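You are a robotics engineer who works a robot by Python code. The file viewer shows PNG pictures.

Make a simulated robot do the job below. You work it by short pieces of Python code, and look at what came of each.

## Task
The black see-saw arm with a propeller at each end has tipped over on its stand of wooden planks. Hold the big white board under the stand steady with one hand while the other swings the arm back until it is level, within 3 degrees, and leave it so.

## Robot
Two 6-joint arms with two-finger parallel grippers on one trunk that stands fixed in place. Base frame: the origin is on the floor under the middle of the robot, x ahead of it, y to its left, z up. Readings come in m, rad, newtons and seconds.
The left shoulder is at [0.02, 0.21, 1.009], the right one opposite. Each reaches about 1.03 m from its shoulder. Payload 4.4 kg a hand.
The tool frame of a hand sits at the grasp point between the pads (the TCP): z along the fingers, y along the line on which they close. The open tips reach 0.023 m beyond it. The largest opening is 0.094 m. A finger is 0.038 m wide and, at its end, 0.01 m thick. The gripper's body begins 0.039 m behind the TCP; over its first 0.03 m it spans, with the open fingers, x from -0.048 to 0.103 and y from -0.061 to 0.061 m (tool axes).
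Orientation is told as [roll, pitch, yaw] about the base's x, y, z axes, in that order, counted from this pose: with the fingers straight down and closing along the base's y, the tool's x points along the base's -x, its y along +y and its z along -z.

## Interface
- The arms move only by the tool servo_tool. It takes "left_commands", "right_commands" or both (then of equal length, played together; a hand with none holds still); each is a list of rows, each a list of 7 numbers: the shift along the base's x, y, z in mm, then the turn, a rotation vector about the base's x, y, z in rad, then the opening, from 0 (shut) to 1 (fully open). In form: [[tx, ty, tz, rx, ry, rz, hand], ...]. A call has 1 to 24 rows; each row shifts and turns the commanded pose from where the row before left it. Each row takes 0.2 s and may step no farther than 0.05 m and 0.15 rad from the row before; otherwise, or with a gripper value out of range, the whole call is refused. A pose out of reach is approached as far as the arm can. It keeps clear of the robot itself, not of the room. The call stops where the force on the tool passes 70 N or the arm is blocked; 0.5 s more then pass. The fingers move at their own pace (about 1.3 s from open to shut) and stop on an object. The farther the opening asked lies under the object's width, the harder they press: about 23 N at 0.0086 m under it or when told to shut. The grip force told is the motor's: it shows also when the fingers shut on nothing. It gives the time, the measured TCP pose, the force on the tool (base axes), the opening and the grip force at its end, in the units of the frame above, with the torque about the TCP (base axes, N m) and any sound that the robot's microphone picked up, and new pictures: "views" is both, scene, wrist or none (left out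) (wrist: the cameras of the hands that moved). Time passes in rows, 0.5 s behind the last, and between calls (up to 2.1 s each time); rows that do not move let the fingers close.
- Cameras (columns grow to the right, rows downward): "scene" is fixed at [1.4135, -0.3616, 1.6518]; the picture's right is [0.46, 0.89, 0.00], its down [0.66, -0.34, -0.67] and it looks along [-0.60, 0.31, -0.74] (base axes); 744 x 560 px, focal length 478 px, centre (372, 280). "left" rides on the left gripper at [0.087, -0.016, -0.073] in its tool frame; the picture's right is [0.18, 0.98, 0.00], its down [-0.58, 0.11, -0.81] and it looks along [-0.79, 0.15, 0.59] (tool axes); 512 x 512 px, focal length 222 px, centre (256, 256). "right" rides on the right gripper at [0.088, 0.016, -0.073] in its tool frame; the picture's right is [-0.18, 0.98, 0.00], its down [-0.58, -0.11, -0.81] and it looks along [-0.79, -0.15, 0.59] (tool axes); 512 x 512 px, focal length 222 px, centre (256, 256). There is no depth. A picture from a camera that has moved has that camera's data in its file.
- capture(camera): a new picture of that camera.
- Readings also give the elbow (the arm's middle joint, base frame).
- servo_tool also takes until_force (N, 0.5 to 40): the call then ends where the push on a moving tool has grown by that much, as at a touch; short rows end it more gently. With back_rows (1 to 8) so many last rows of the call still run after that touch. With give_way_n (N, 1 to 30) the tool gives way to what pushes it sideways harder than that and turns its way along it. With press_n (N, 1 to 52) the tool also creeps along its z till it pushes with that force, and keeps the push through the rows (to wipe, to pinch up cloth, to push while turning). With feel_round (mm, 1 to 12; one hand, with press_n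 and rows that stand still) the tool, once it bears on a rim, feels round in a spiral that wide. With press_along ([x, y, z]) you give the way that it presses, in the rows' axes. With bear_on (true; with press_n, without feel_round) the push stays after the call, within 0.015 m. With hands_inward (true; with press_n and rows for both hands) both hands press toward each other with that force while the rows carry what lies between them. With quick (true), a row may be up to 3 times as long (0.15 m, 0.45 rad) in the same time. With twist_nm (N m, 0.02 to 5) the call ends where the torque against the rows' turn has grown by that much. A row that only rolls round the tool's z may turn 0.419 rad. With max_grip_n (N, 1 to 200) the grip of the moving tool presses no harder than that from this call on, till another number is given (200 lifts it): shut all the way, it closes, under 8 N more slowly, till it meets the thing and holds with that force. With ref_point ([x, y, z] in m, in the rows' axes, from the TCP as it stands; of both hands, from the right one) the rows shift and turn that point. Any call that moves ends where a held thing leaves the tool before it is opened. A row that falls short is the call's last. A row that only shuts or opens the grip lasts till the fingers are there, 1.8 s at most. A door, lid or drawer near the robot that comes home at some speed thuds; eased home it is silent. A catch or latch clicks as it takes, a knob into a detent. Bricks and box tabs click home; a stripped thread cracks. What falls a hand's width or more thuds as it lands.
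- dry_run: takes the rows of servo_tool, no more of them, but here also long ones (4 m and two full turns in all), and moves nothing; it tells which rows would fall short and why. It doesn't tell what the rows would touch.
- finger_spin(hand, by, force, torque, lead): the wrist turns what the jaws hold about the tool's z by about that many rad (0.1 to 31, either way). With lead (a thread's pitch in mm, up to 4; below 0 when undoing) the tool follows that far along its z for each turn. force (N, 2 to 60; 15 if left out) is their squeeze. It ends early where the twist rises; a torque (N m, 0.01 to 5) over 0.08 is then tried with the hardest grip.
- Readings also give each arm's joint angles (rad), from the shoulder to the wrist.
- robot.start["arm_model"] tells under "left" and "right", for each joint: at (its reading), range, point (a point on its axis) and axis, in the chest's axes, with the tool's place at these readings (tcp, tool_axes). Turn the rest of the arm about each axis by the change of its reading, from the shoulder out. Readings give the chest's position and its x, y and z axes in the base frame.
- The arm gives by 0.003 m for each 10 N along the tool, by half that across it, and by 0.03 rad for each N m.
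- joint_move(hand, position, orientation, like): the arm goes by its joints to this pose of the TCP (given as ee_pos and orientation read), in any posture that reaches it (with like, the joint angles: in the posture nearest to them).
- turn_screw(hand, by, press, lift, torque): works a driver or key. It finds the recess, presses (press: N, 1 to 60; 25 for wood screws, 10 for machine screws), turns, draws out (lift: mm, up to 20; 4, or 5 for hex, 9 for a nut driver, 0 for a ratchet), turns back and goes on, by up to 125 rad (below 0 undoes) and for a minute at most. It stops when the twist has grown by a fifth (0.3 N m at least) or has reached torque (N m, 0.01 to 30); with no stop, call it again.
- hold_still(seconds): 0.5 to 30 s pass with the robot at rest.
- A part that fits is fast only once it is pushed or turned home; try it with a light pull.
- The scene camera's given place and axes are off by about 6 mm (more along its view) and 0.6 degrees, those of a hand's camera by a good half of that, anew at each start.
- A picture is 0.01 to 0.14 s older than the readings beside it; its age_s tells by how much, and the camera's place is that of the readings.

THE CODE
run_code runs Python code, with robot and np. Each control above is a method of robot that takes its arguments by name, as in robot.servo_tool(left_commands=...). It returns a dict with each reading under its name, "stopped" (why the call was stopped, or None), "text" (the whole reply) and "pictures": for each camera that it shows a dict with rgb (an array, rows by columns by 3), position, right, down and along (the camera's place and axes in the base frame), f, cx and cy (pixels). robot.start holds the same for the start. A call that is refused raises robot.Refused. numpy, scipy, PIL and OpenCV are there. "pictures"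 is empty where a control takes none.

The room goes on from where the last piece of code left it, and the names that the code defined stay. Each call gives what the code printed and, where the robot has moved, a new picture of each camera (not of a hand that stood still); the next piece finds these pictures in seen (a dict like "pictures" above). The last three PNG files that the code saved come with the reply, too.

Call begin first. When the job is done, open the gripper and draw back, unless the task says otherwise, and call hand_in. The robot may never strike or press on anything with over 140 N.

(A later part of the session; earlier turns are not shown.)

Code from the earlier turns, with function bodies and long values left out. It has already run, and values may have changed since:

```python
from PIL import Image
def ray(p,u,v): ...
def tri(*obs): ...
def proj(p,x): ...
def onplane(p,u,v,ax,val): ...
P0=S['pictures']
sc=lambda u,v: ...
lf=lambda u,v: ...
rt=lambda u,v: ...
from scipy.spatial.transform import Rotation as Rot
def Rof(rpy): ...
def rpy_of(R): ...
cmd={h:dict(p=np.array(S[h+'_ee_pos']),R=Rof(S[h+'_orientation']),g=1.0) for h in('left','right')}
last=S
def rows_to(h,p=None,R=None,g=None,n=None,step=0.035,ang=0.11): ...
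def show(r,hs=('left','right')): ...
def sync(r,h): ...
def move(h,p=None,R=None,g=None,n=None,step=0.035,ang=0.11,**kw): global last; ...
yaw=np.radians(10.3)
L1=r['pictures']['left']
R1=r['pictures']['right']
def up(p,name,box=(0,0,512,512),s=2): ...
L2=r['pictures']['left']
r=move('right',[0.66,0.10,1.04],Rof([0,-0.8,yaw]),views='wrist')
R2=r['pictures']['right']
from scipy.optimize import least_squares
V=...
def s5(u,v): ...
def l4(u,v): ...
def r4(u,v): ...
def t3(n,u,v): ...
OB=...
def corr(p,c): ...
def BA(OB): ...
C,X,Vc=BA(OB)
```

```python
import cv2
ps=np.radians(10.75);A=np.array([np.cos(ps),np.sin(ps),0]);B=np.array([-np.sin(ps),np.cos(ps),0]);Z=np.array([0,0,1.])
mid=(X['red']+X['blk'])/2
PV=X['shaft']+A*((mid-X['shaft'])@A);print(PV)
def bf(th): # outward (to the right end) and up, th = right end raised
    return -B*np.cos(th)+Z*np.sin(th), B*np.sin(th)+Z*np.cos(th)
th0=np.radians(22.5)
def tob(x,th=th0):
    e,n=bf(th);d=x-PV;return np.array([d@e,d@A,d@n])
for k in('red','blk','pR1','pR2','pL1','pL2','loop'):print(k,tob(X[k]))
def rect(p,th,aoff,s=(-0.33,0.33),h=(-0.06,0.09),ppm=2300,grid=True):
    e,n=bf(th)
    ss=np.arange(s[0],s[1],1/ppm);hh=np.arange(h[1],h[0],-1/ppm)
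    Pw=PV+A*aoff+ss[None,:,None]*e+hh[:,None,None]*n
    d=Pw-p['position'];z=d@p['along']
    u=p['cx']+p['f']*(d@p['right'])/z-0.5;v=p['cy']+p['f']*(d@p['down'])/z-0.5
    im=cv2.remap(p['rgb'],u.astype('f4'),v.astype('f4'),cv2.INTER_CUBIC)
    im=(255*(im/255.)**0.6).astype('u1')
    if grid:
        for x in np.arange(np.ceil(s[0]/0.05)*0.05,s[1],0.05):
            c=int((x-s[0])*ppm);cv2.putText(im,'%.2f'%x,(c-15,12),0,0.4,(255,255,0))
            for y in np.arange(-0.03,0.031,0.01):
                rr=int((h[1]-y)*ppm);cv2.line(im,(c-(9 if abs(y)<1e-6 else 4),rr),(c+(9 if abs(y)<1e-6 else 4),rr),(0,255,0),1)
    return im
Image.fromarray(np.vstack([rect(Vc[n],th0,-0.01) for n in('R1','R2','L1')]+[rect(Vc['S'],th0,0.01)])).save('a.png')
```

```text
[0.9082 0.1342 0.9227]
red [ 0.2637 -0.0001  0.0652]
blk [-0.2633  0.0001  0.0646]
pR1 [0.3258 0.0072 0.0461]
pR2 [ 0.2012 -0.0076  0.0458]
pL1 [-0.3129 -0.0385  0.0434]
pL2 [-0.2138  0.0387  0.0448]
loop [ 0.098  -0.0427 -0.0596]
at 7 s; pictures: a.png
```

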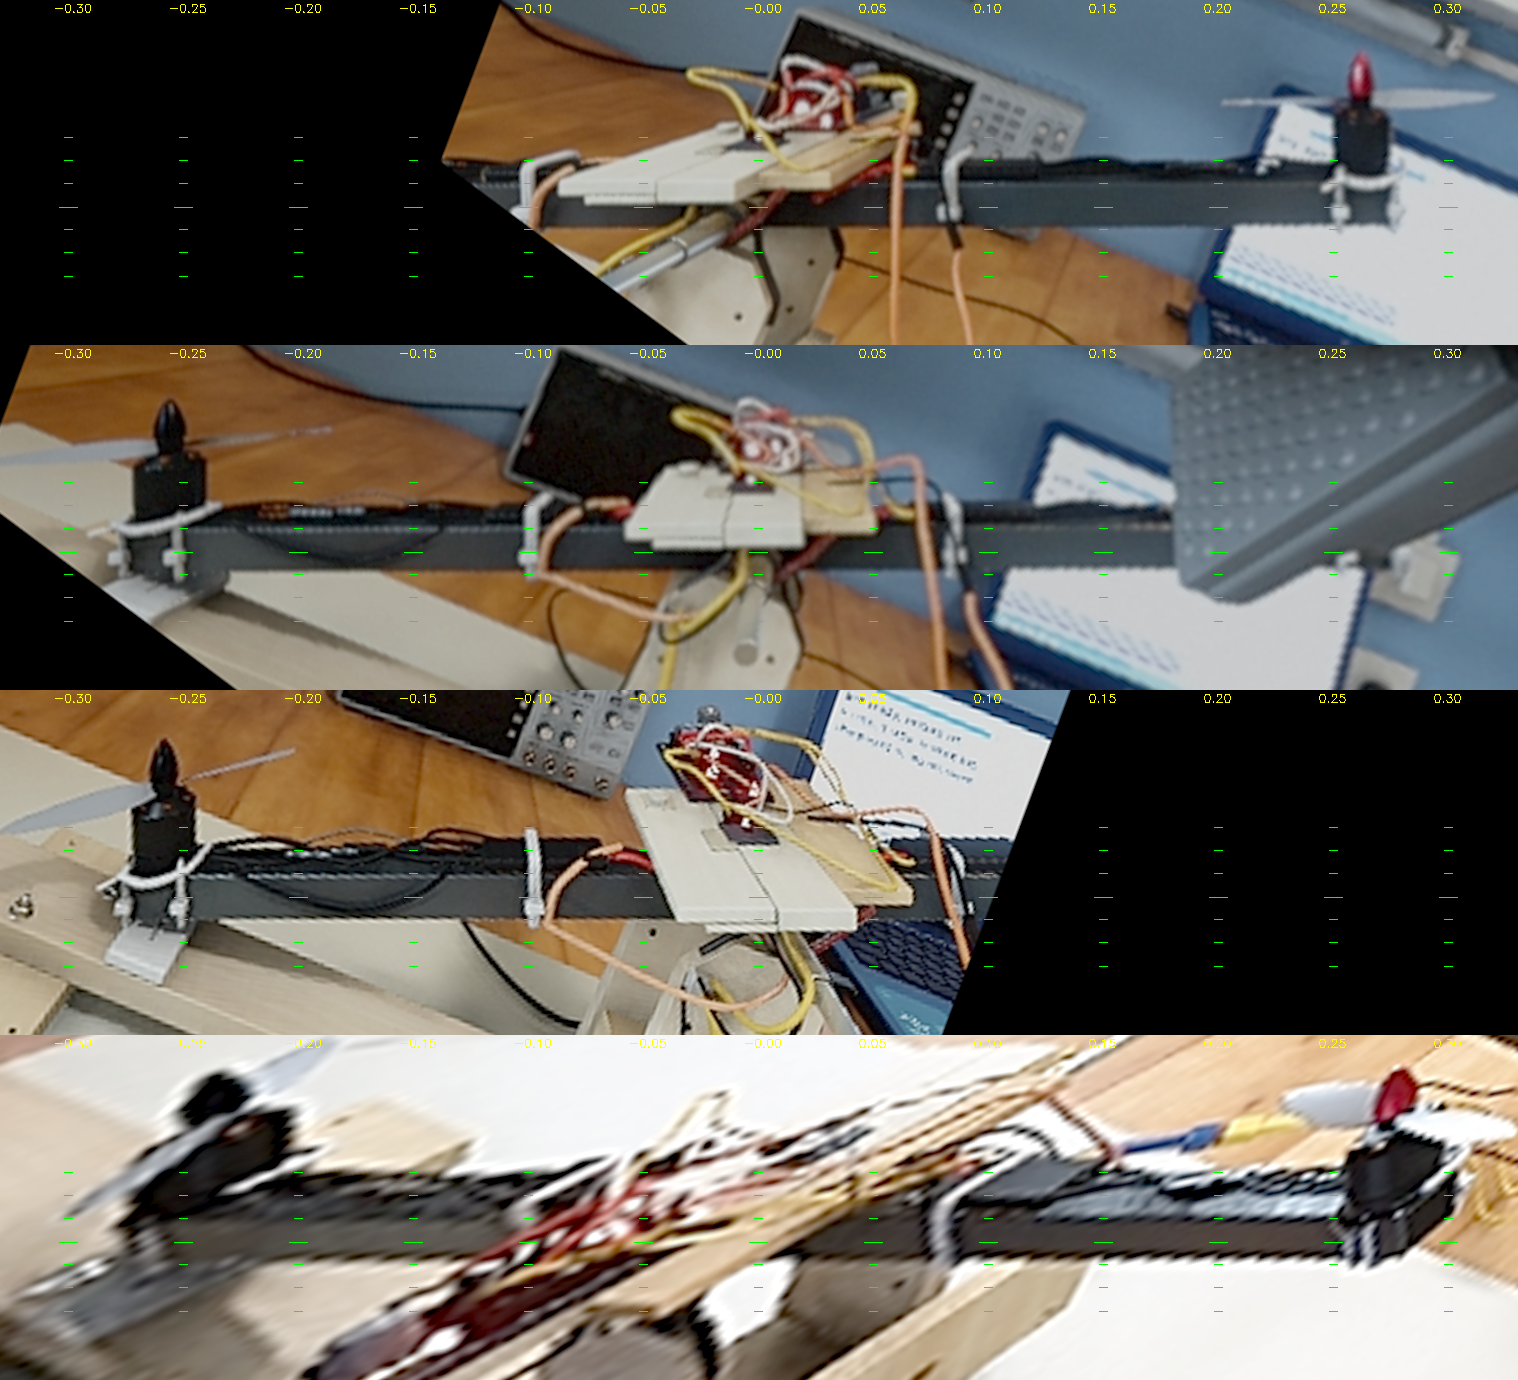

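```python
phi=np.radians(50);SC=0.155
def rpose(th,gap,s=SC):
    e,n=bf(th)
    z=np.sin(phi)*A-np.cos(phi)*n; x=-np.cos(phi)*A-np.sin(phi)*n; y=np.cross(z,x)
    R=np.array([x,y,z]).T
    c=PV+e*s+n*(0.011+gap)
    return c-R@np.array([0.017,0,0.023]),R
for th,g in((th0,0.05),(th0,0),(0,0)):
    p,R=rpose(th,g);print(p,rpy_of(R),np.linalg.norm(p-0.177*R[:,2]-[0.02,-0.21,1.009]))
p,R=rpose(th0,0.05)
sv=dict(cmd['right'])
rows,c=rows_to('right',p-A*0.12,R,0,n=1);cmd['right']=c
for pp,RR in((p,R),rpose(th0,0),rpose(th0/2,0),rpose(0,0)):
    rw,c=rows_to('right',pp,RR,0,n=1);cmd['right']=c;rows+=rw
cmd['right']=sv
print(robot.dry_run(right_commands=rows)['text'])
r=move('right',p-A*0.12,R,0,step=0.03)
r=move('left',[0.75,0.31,0.87],Rof([0,0,yaw]),0,step=0.02,ang=0.06)
```

```text
[0.922  0.0256 1.0641] [-0.5724 -0.7863  0.6155] 0.8175278782263851
[0.9256 0.0068 1.0179] [-0.5724 -0.7863  0.6155] 0.8074439276762193
[ 0.9305 -0.0194  0.9615] [ 0.     -0.8727  0.1876] 0.7974893174187453
every row is in reach
stopped None t 8.9
right [0.8025, 0.0038, 1.0642] [-0.571, -0.782, 0.616] F [-0.3, 0.5, -1.2] M [-0.04, 0.03, 0.0] w 0.0 18.3 q [-0.375, 0.833, 0.0, 1.606, -1.815, 0.625, 1.401]
stopped None t 11.4
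left [0.7504, 0.3086, 0.8699] [-0.004, 0.003, 0.185] F [-1.0, -0.1, -0.2] M [0.03, -0.03, -0.03] w 0.0 18.1 q [0.024, 0.929, 0.0, 1.321, -0.436, 0.932, 0.429]
at 11 s; pictures: scene, right, left
```

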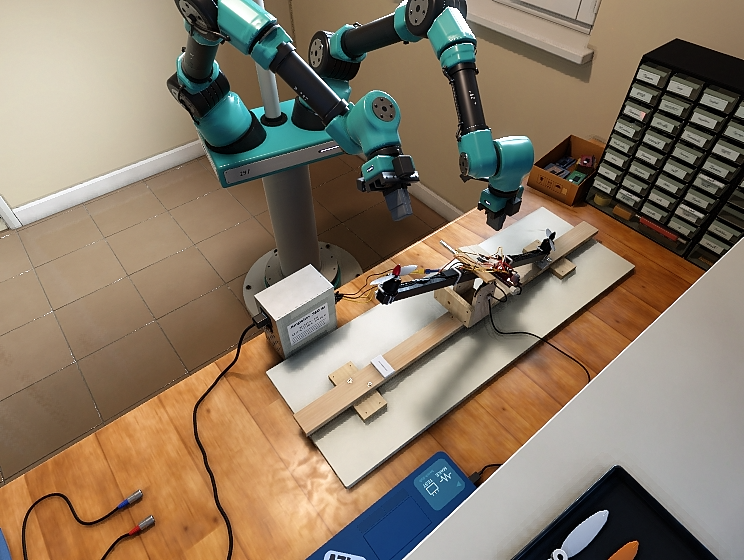

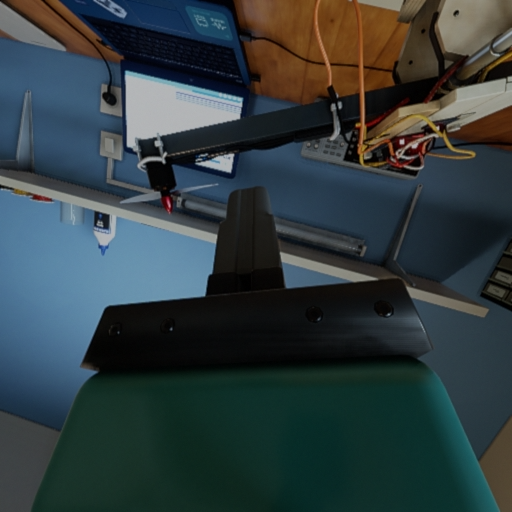

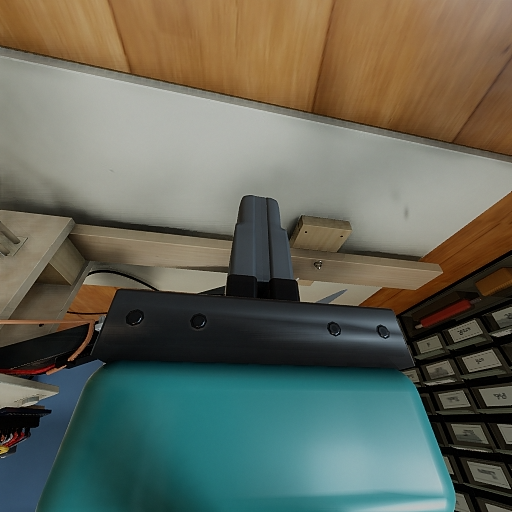

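```python
R3=seen['right'];L3=seen['left']
Lc=corr(L3,C['l'])
print([onplane(Lc,u,v,2,0.771) for u,v in((130,82),(315,120),(200,238))])
r=move('left',[0.762,0.31,0.815],step=0.015)
r=move('left',[0.762,0.31,0.785],n=10,until_force=4)
print(r['text'])
```

```text
[array([0.7354, 0.2169, 0.771 ]), array([0.713, 0.338, 0.771]), array([0.871 , 0.2827, 0.771 ])]
stopped None t 12.6
left [0.7616, 0.3094, 0.8166] [-0.004, 0.002, 0.185] F [-0.4, 0.3, -0.4] M [0.0, -0.01, -0.02] w 0.0 18.1 q [0.049, 1.021, 0.0, 1.271, -0.452, 0.885, 0.429]
stopped stopped in row 10 (left hand): the force on the tool changed by as much as was asked; the commanded pose now lies on the row's line, as far along as the tool got t 15.3
left [0.7607, 0.3094, 0.7894] [-0.004, 0.002, 0.185] F [-1.2, -0.4, 1.3] M [0.0, -0.02, 0.01] w 0.0 18.4 q [0.063, 1.054, 0.0, 1.271, -0.468, 0.85, 0.438]
t: 15.3
left_ee_pos: [0.7607, 0.3094, 0.7894]
left_orientation: [-0.004, 0.002, 0.185]
left_ft_force: [-1.2, -0.4, 1.3]
left_moment: [0.0, -0.02, 0.01]
left_gripper_width: 0.0
left_grip_force: 18.4
left_joint angles: [0.063, 1.054, 0.0, 1.271, -0.468, 0.85, 0.438]
left_elbow: [0.4453, 0.3023, 1.1834]
right_ee_pos: [0.8023, 0.0039, 1.0643]
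right_orientation: [-0.569, -0.783, 0.614]
right_ft_force: [0.5, 1.2, 0.4]
right_moment: [0.0, 0.02, 0.0]
right_gripper_width: 0.0
right_grip_force: 17.5
right_joint angles: [-0.375, 0.833, 0.0, 1.607, -1.819, 0.627, 1.405]
right_elbow: [0.3638, -0.1787, 1.3231]
left joints allow a turn about the tool's z of: [3.316, -2.443]
chest position: [-0.0004, 0.0004, 1.0088]
chest axes: [[1.0, 0.0, 0.0], [0.0, 1.0, 0.0], [0.0, 0.0, 1.0]]
stopped in row 10 (left hand): the force on the tool changed by as much as was asked; the commanded pose now lies on the row's line, as far along as the tool got
at 15 s; pictures: scene, left
```

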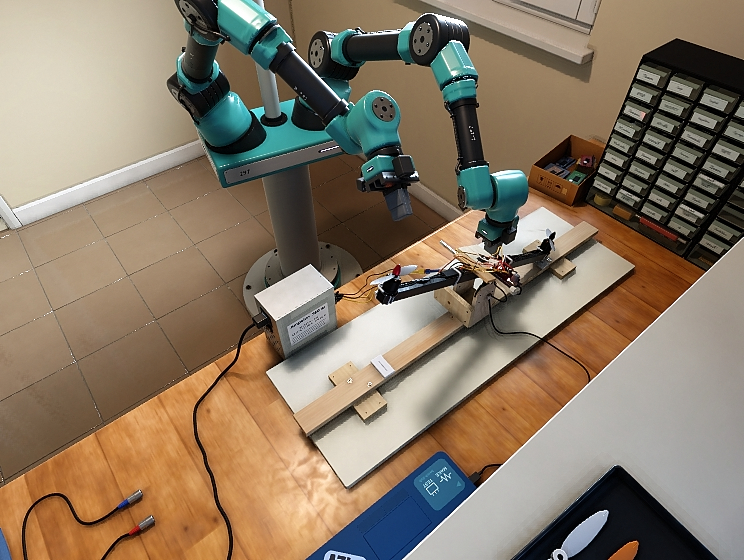

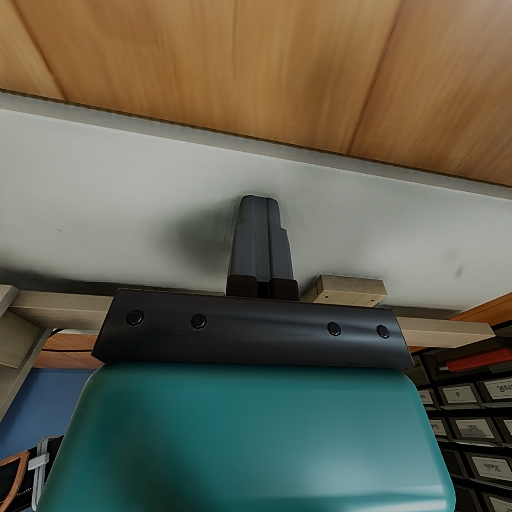

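```python
r=robot.servo_tool(left_commands=[[0,0,0,0,0,0,0]]*8,press_n=20,bear_on=True);show(r);print(r['text'].splitlines()[-2:])
p,R=rpose(th0,0.05)
r=move('right',p,R,step=0.015)
p,R=rpose(th0,0.03)
r=move('right',p,R,step=0.007,views='both');show(r)
R4=r['pictures']['right'];up(R4,'a.png',(0,0,512,330),3);up(r['pictures']['scene'],'b.png',(340,160,640,370),5)
```

```text
stopped None t 17.1
left [0.7607, 0.3093, 0.7894] [-0.002, 0.002, 0.185] F [-5.8, -1.7, 19.8] M [0.04, 0.14, 0.0] w 0.0 18.3 q [0.063, 1.056, 0.0, 1.269, -0.469, 0.852, 0.438]
right [0.802, 0.0037, 1.0645] [-0.569, -0.783, 0.614] F [0.1, 0.3, -0.3] M [0.01, 0.0, -0.03] w 0.0 18.2 q [-0.375, 0.833, 0.0, 1.607, -1.819, 0.627, 1.405]
['chest position: [-0.0007, 0.0003, 1.0088]', 'chest axes: [[1.0, 0.0, 0.0004], [0.0, 1.0, 0.0001], [-0.0004, -0.0001, 1.0]]']
stopped None t 19.2
right [0.9183, 0.025, 1.0657] [-0.57, -0.785, 0.616] F [0.6, -0.3, -0.2] M [-0.02, -0.01, 0.01] w 0.0 18.1 q [-0.386, 1.122, 0.0, 0.998, -1.361, 0.628, 0.855]
stopped None t 20.3
right [0.9217, 0.0172, 1.046] [-0.572, -0.785, 0.617] F [1.7, 0.0, 0.2] M [-0.02, 0.0, -0.02] w 0.0 18.0 q [-0.365, 1.129, 0.0, 1.03, -1.422, 0.604, 0.916]
stopped None t 20.3
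left [0.7607, 0.3094, 0.7894] [-0.002, 0.002, 0.185] F [-6.6, -0.9, 20.8] M [0.02, 0.12, 0.04] w 0.0 17.8 q [0.063, 1.056, 0.0, 1.269, -0.469, 0.852, 0.438]
right [0.9217, 0.0172, 1.046] [-0.572, -0.785, 0.617] F [1.7, 0.0, 0.2] M [-0.02, 0.0, -0.02] w 0.0 18.0 q [-0.365, 1.129, 0.0, 1.03, -1.422, 0.604, 0.916]
at 20 s; pictures: scene, right, a.png, b.png
```

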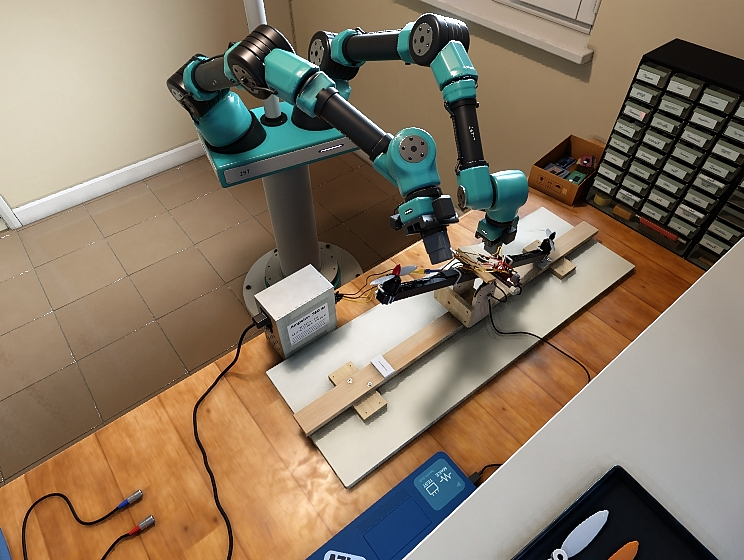

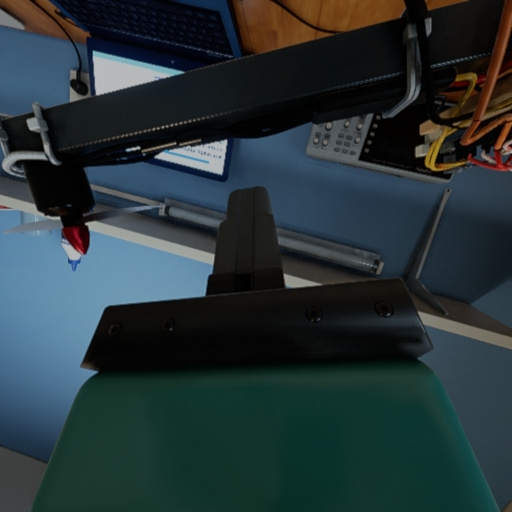

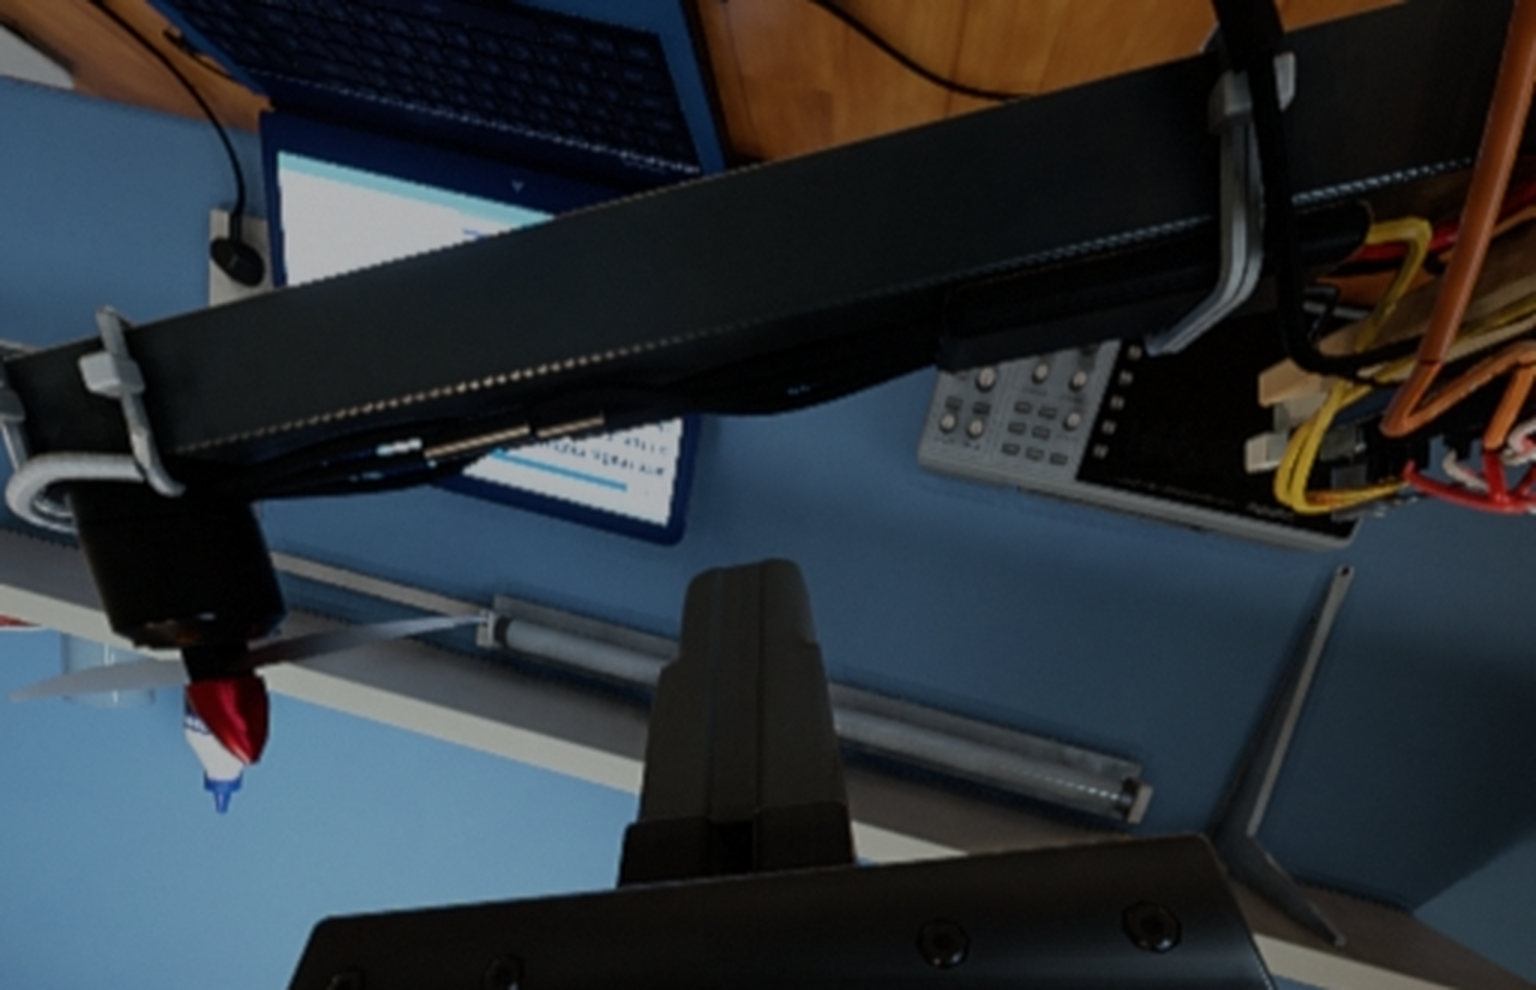

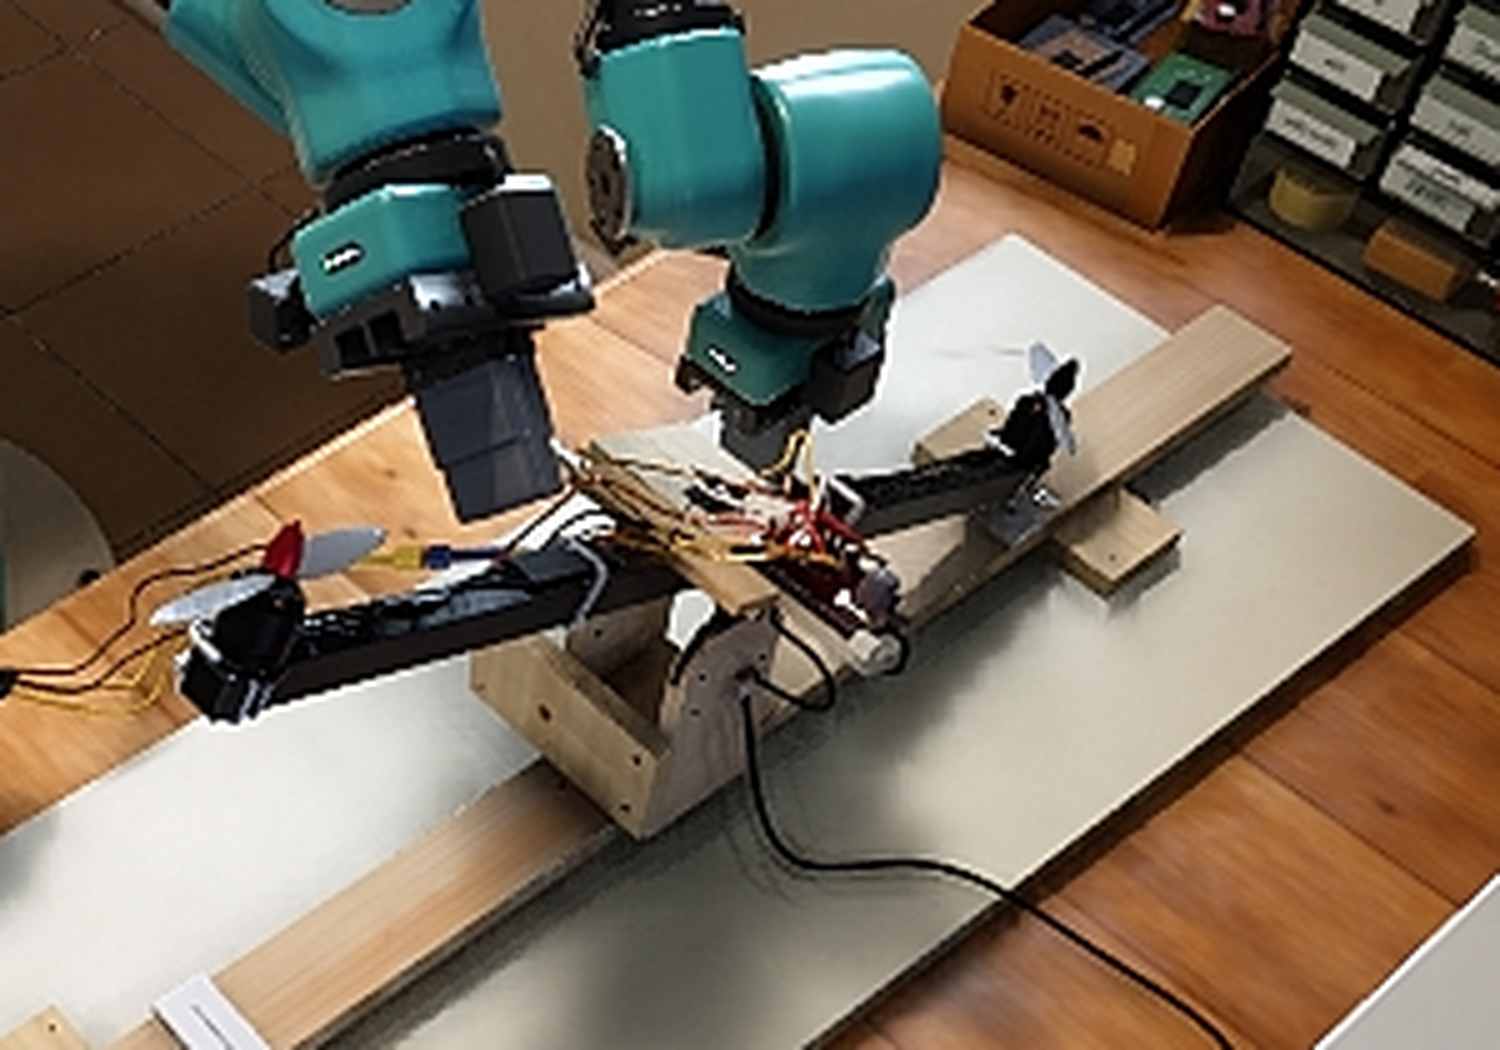

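```python
Rc=corr(R4,C['r']);Sc=Vc['S']
x,e=tri((Rc,700/3,573/3),(Sc,340+462/5,160+521/5));print(tob(x),e)
print('in tool',Rof(r['right_orientation']).T@(x-r['right_ee_pos']))
x,e=tri((Rc,250/3,764/3),(Sc,340+293/5,160+521/5));print('red',tob(x),e)
def onA(p,u,v,a):
    o,d=ray(p,u,v);return o+d*(a-(o-PV)@A)/(d@A)
for uv in((300,287),(700,170),(1100,85),(300,422),(700,336),(1100,243)):
    print(uv,tob(onA(Rc,uv[0]/3,uv[1]/3,-0.01)))
```

```text
[ 0.1612 -0.0071  0.0424] [0.0012 0.0012]
in tool [ 0.0194 -0.0056  0.0182]
red [ 0.2589 -0.0044  0.0631] [0.0004 0.0004]
(300, 287) [ 0.2166 -0.01   -0.0102]
(700, 170) [ 0.1519 -0.01   -0.0123]
(1100, 85) [ 0.0983 -0.01   -0.0107]
(300, 422) [ 0.223  -0.01    0.0081]
(700, 336) [ 0.1555 -0.01    0.0081]
(1100, 243) [ 0.0989 -0.01    0.0073]
at 20 s; pictures: none, as the robot has not moved
```

```python
def rp(th,gap):
    p,R=rpose(th,gap);return p+A*0.004,R
p,R=rp(th0,0.015);r=move('right',p,R,step=0.005)
p,R=rp(th0,-0.008);r=move('right',p,R,step=0.002,until_force=3,views='both');show(r)
up(r['pictures']['right'],'a.png',(0,0,512,330),3);up(r['pictures']['scene'],'b.png',(340,160,640,370),5)
```

```text
stopped None t 21.4
right [0.9262, 0.0124, 1.031] [-0.572, -0.785, 0.617] F [0.5, 0.1, 0.6] M [-0.01, 0.0, 0.0] w 0.0 18.2 q [-0.349, 1.147, 0.0, 1.025, -1.447, 0.588, 0.934]
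stopped None t 24.2
right [0.9274, 0.0044, 1.0094] [-0.572, -0.785, 0.617] F [-0.4, 0.2, -0.7] M [-0.03, -0.01, 0.0] w 0.0 18.1 q [-0.325, 1.155, 0.0, 1.052, -1.513, 0.565, 0.997]
stopped None t 24.2
left [0.7608, 0.3094, 0.7894] [-0.002, 0.002, 0.185] F [-4.8, -1.9, 18.6] M [0.02, 0.14, 0.01] w 0.0 18.6 q [0.063, 1.056, 0.0, 1.269, -0.469, 0.852, 0.438]
right [0.9274, 0.0044, 1.0094] [-0.572, -0.785, 0.617] F [-0.4, 0.2, -0.7] M [-0.03, -0.01, 0.0] w 0.0 18.1 q [-0.325, 1.155, 0.0, 1.052, -1.513, 0.565, 0.997]
at 24 s; pictures: scene, right, a.png, b.png
```

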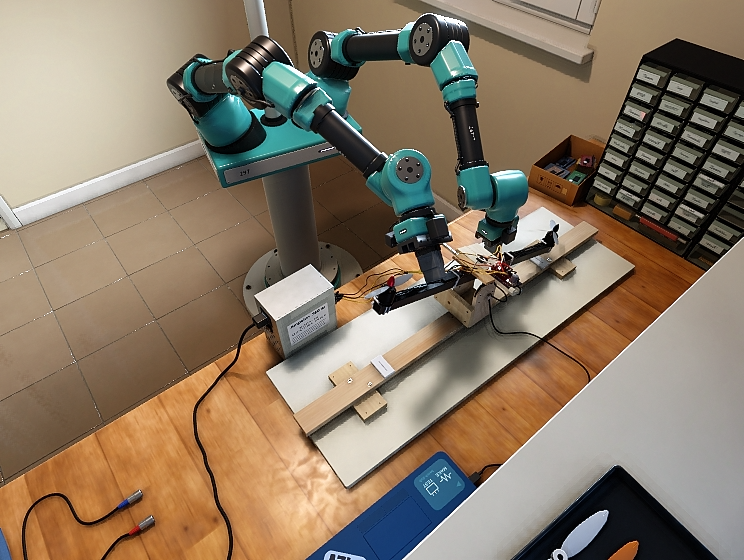

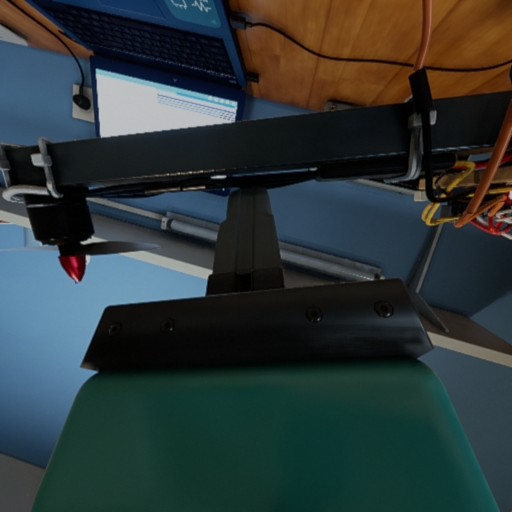

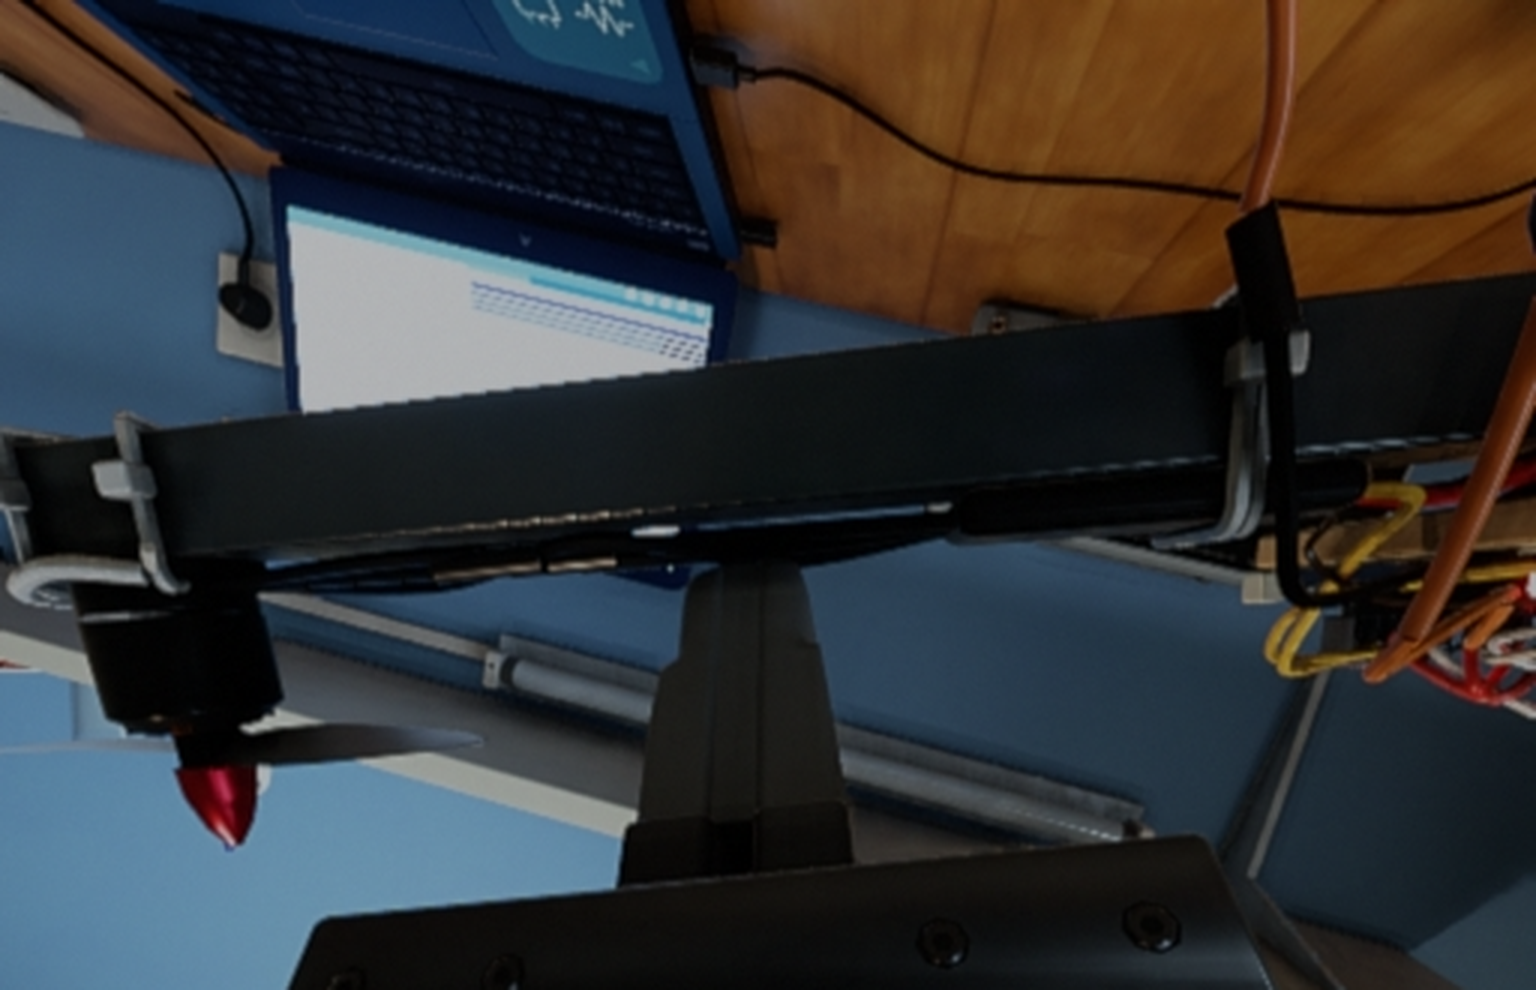

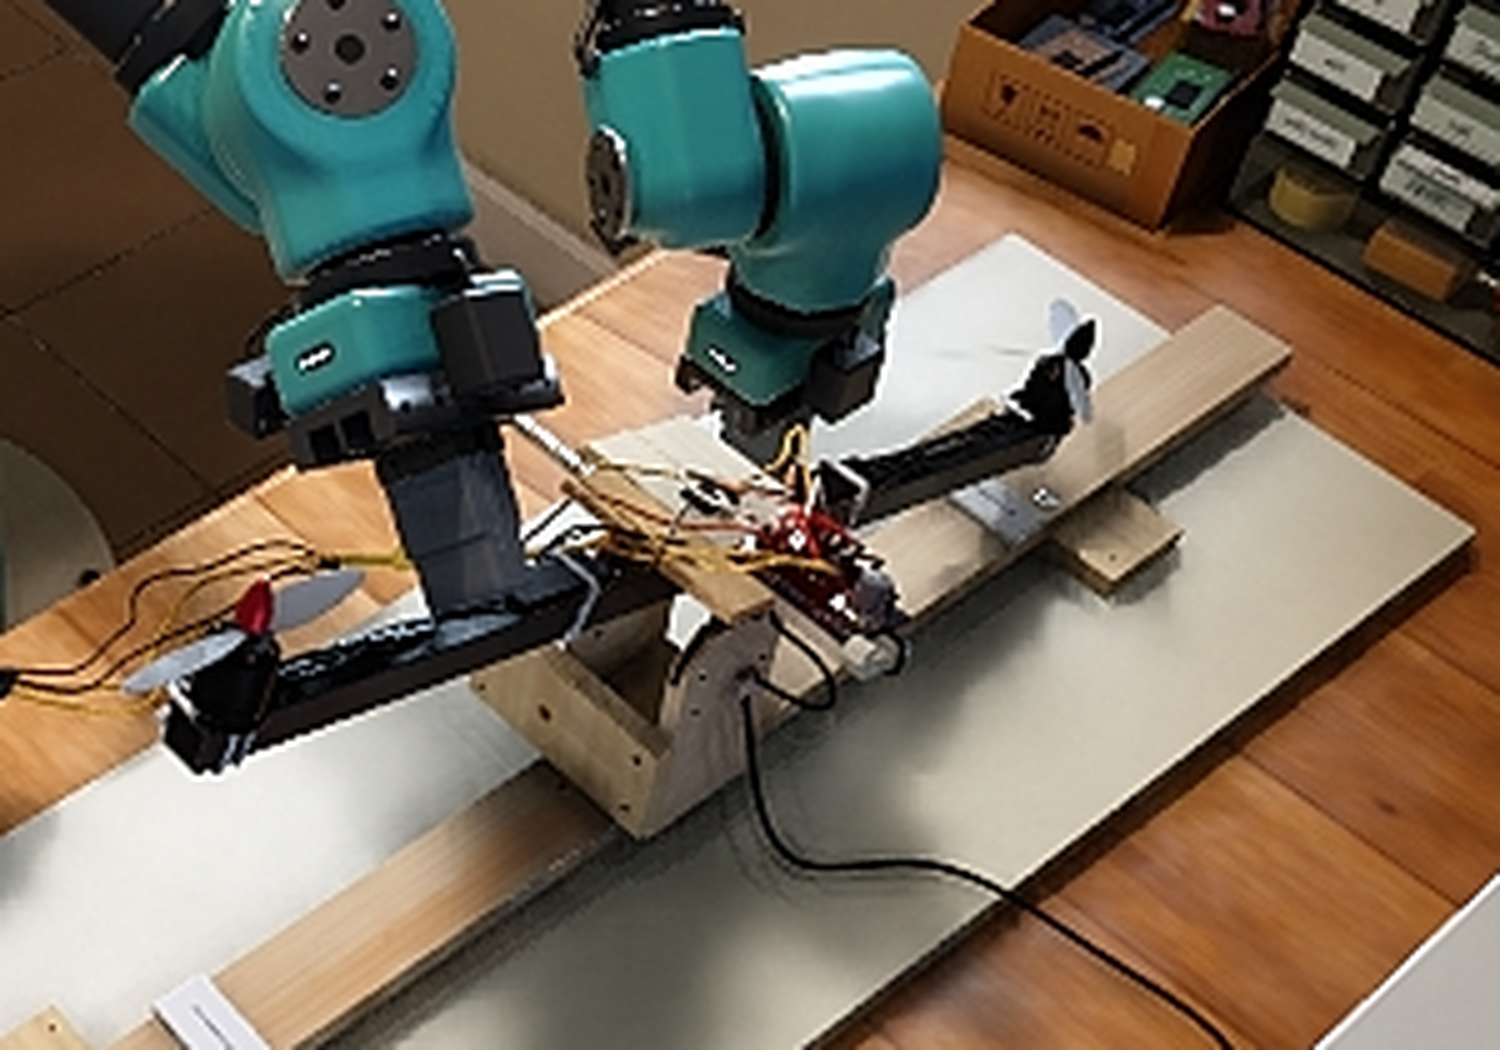

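```python
def ang(red,blk,p=None):
    p=p or Sc
    a=onA(p,*red,0);b=onA(p,*blk,0);d=a-b
    t1=np.degrees(np.arctan2(d[2],-d@B))
    def one(x,ref):
        d=x-PV;d0=ref-PV
        return 22.5+np.degrees(((np.arctan2(d[2],-d@B)-np.arctan2(d0[2],-d0@B))+np.pi)%(2*np.pi)-np.pi)
    return round(t1,2),round(one(a,X['red']),2),round(one(b,X['blk']),2),round(np.linalg.norm(d),4)
z5=lambda u,v:(340+u/5,160+v/5)
print('start',ang(z5(293,521),z5(1075,360)))
th_now=ang(z5(262,580),z5(1090,318));print(th_now)
def arc(th_a,th_b,gap,n,**kw):
    global last
    rows=[]
    for t in np.linspace(th_a,th_b,n+1)[1:]:
        p,R=rp(np.radians(t),gap);rw,c=rows_to('right',p,R,n=1);cmd['right']=c;rows+=rw
    r=robot.servo_tool(right_commands=rows,views='both',**kw);last=r
    if r['stopped']:sync(r,'right')
    show(r);return r
r=arc(22.5,11,-0.008,24,until_force=6)
up(r['pictures']['right'],'a.png',(0,0,512,330),3);up(r['pictures']['scene'],'b.png',(340,160,640,370),5)
```

```text
start (np.float64(22.83), np.float64(22.85), np.float64(22.59), np.float64(0.5296))
(np.float64(17.61), np.float64(17.89), np.float64(16.98), np.float64(0.5244))
stopped None t 29.5
left [0.7608, 0.3094, 0.7894] [-0.002, 0.002, 0.185] F [-5.2, -1.8, 18.4] M [-0.01, 0.14, 0.04] w 0.0 17.9 q [0.063, 1.056, 0.0, 1.269, -0.469, 0.852, 0.438]
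right [0.9301, -0.0102, 0.9824] [-0.299, -0.846, 0.416] F [-0.1, 0.4, -0.1] M [-0.01, 0.02, 0.01] w 0.0 17.4 q [-0.281, 1.145, 0.0, 1.094, -1.454, 0.421, 1.087]
at 30 s; pictures: scene, right, a.png, b.png
```

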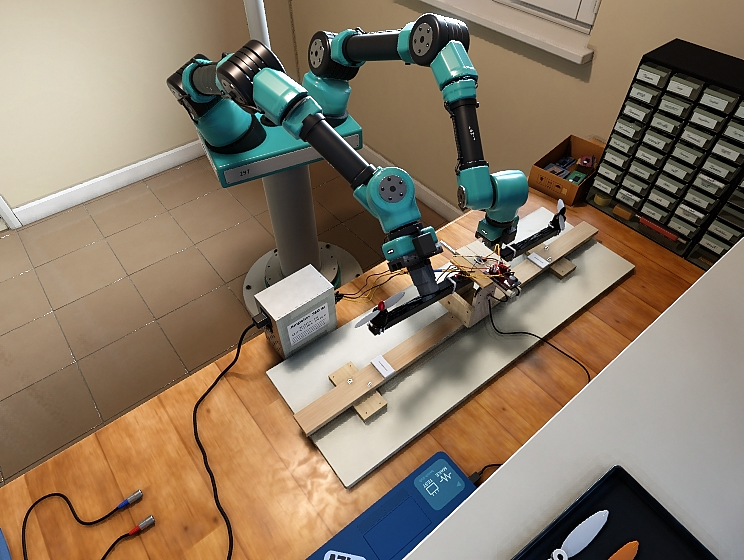

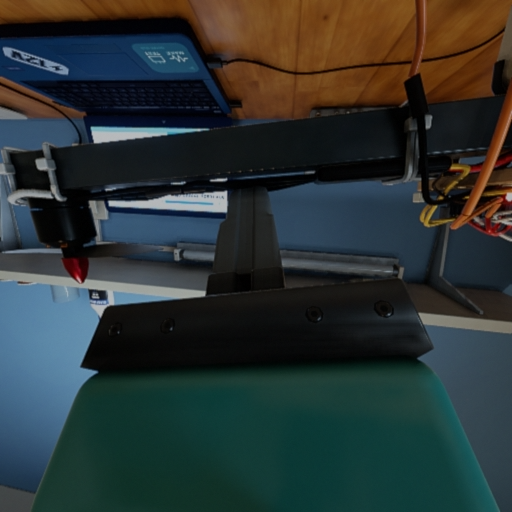

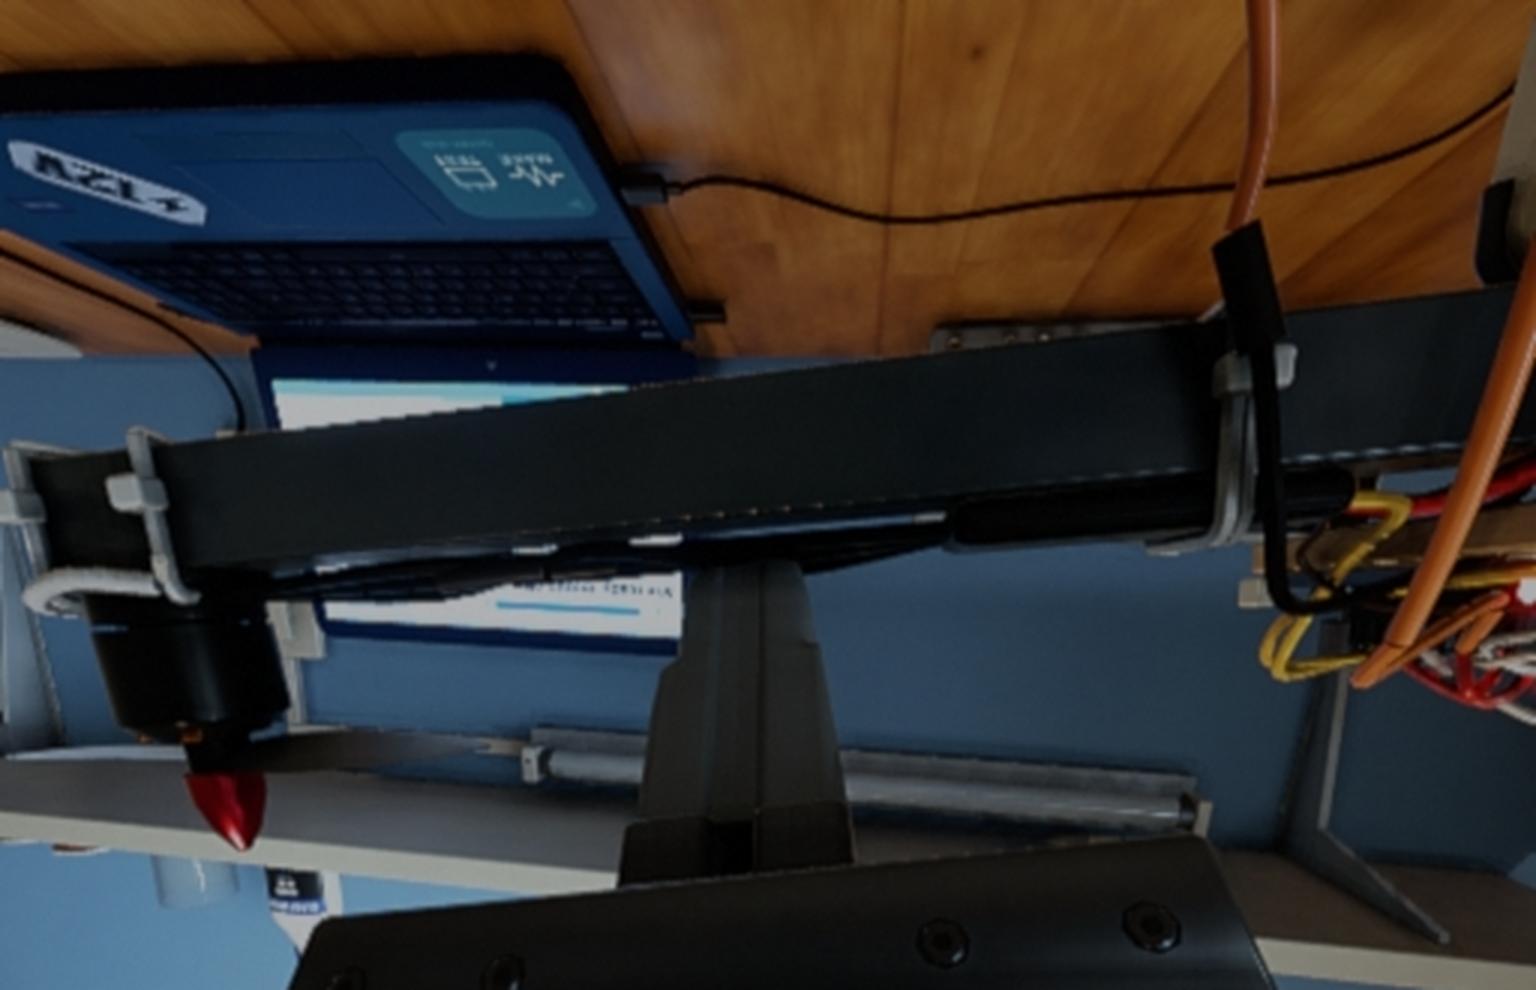

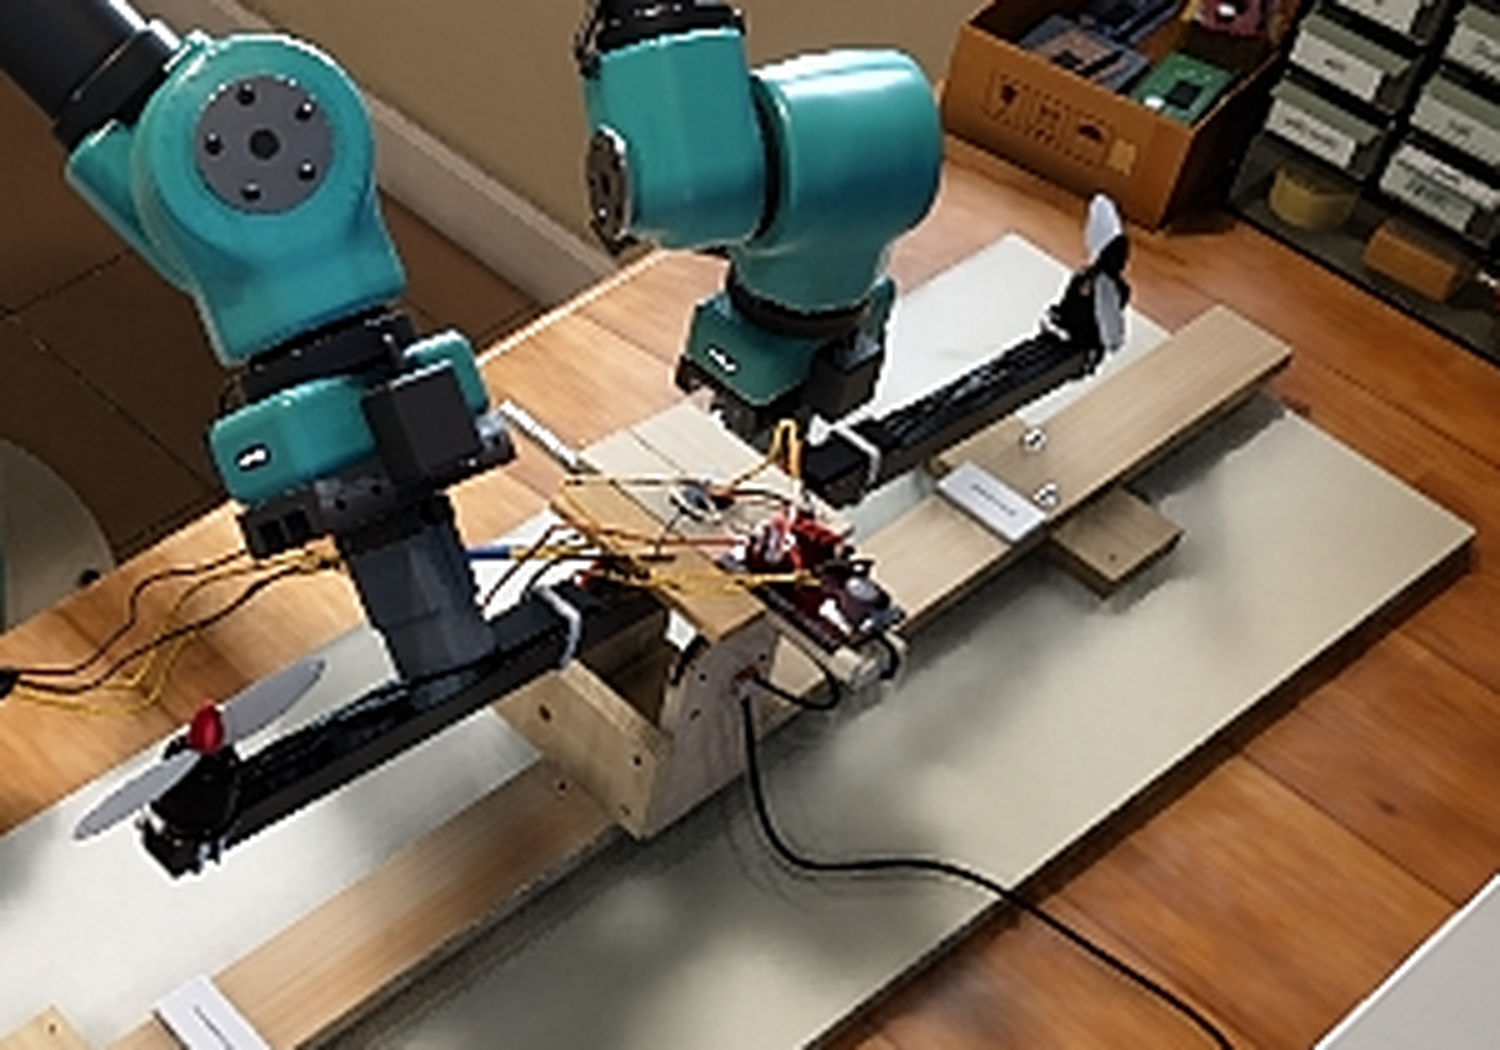

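```python
def tilt_line(p,pts,a=-0.011):
    Pn=np.array([onA(p,u,v,a) for u,v in pts]);d=Pn-PV
    k=np.polyfit(-d@B,d[:,2],1);return round(np.degrees(np.arctan(k[0])),2),round(k[1],4)
print(ang(z5(208,703),z5(1124,236)))
Rc=corr(seen['right'],C['r'])
print(tilt_line(Rc,[(300/3,428/3),(700/3,379/3),(1100/3,334/3),(1500/3,288/3)]))
r=arc(11,6.3,-0.008,16,until_force=6)
up(r['pictures']['right'],'a.png',(0,0,512,330),3);up(r['pictures']['scene'],'b.png',(340,160,640,370),5)
```

```text
(np.float64(6.98), np.float64(6.9), np.float64(7.01), np.float64(0.5291))
(np.float64(6.8), np.float64(-0.0114))
stopped None t 33.2
left [0.7608, 0.3094, 0.7894] [-0.002, 0.002, 0.185] F [-5.3, -1.0, 19.2] M [0.01, 0.12, -0.04] w 0.0 18.2 q [0.063, 1.056, 0.0, 1.269, -0.469, 0.852, 0.438]
right [0.9312, -0.0151, 0.9693] [-0.171, -0.865, 0.32] F [0.1, 0.2, 0.0] M [-0.01, 0.02, -0.03] w 0.0 18.4 q [-0.26, 1.147, 0.0, 1.107, -1.443, 0.353, 1.133]
at 33 s; pictures: scene, right, a.png, b.png
```

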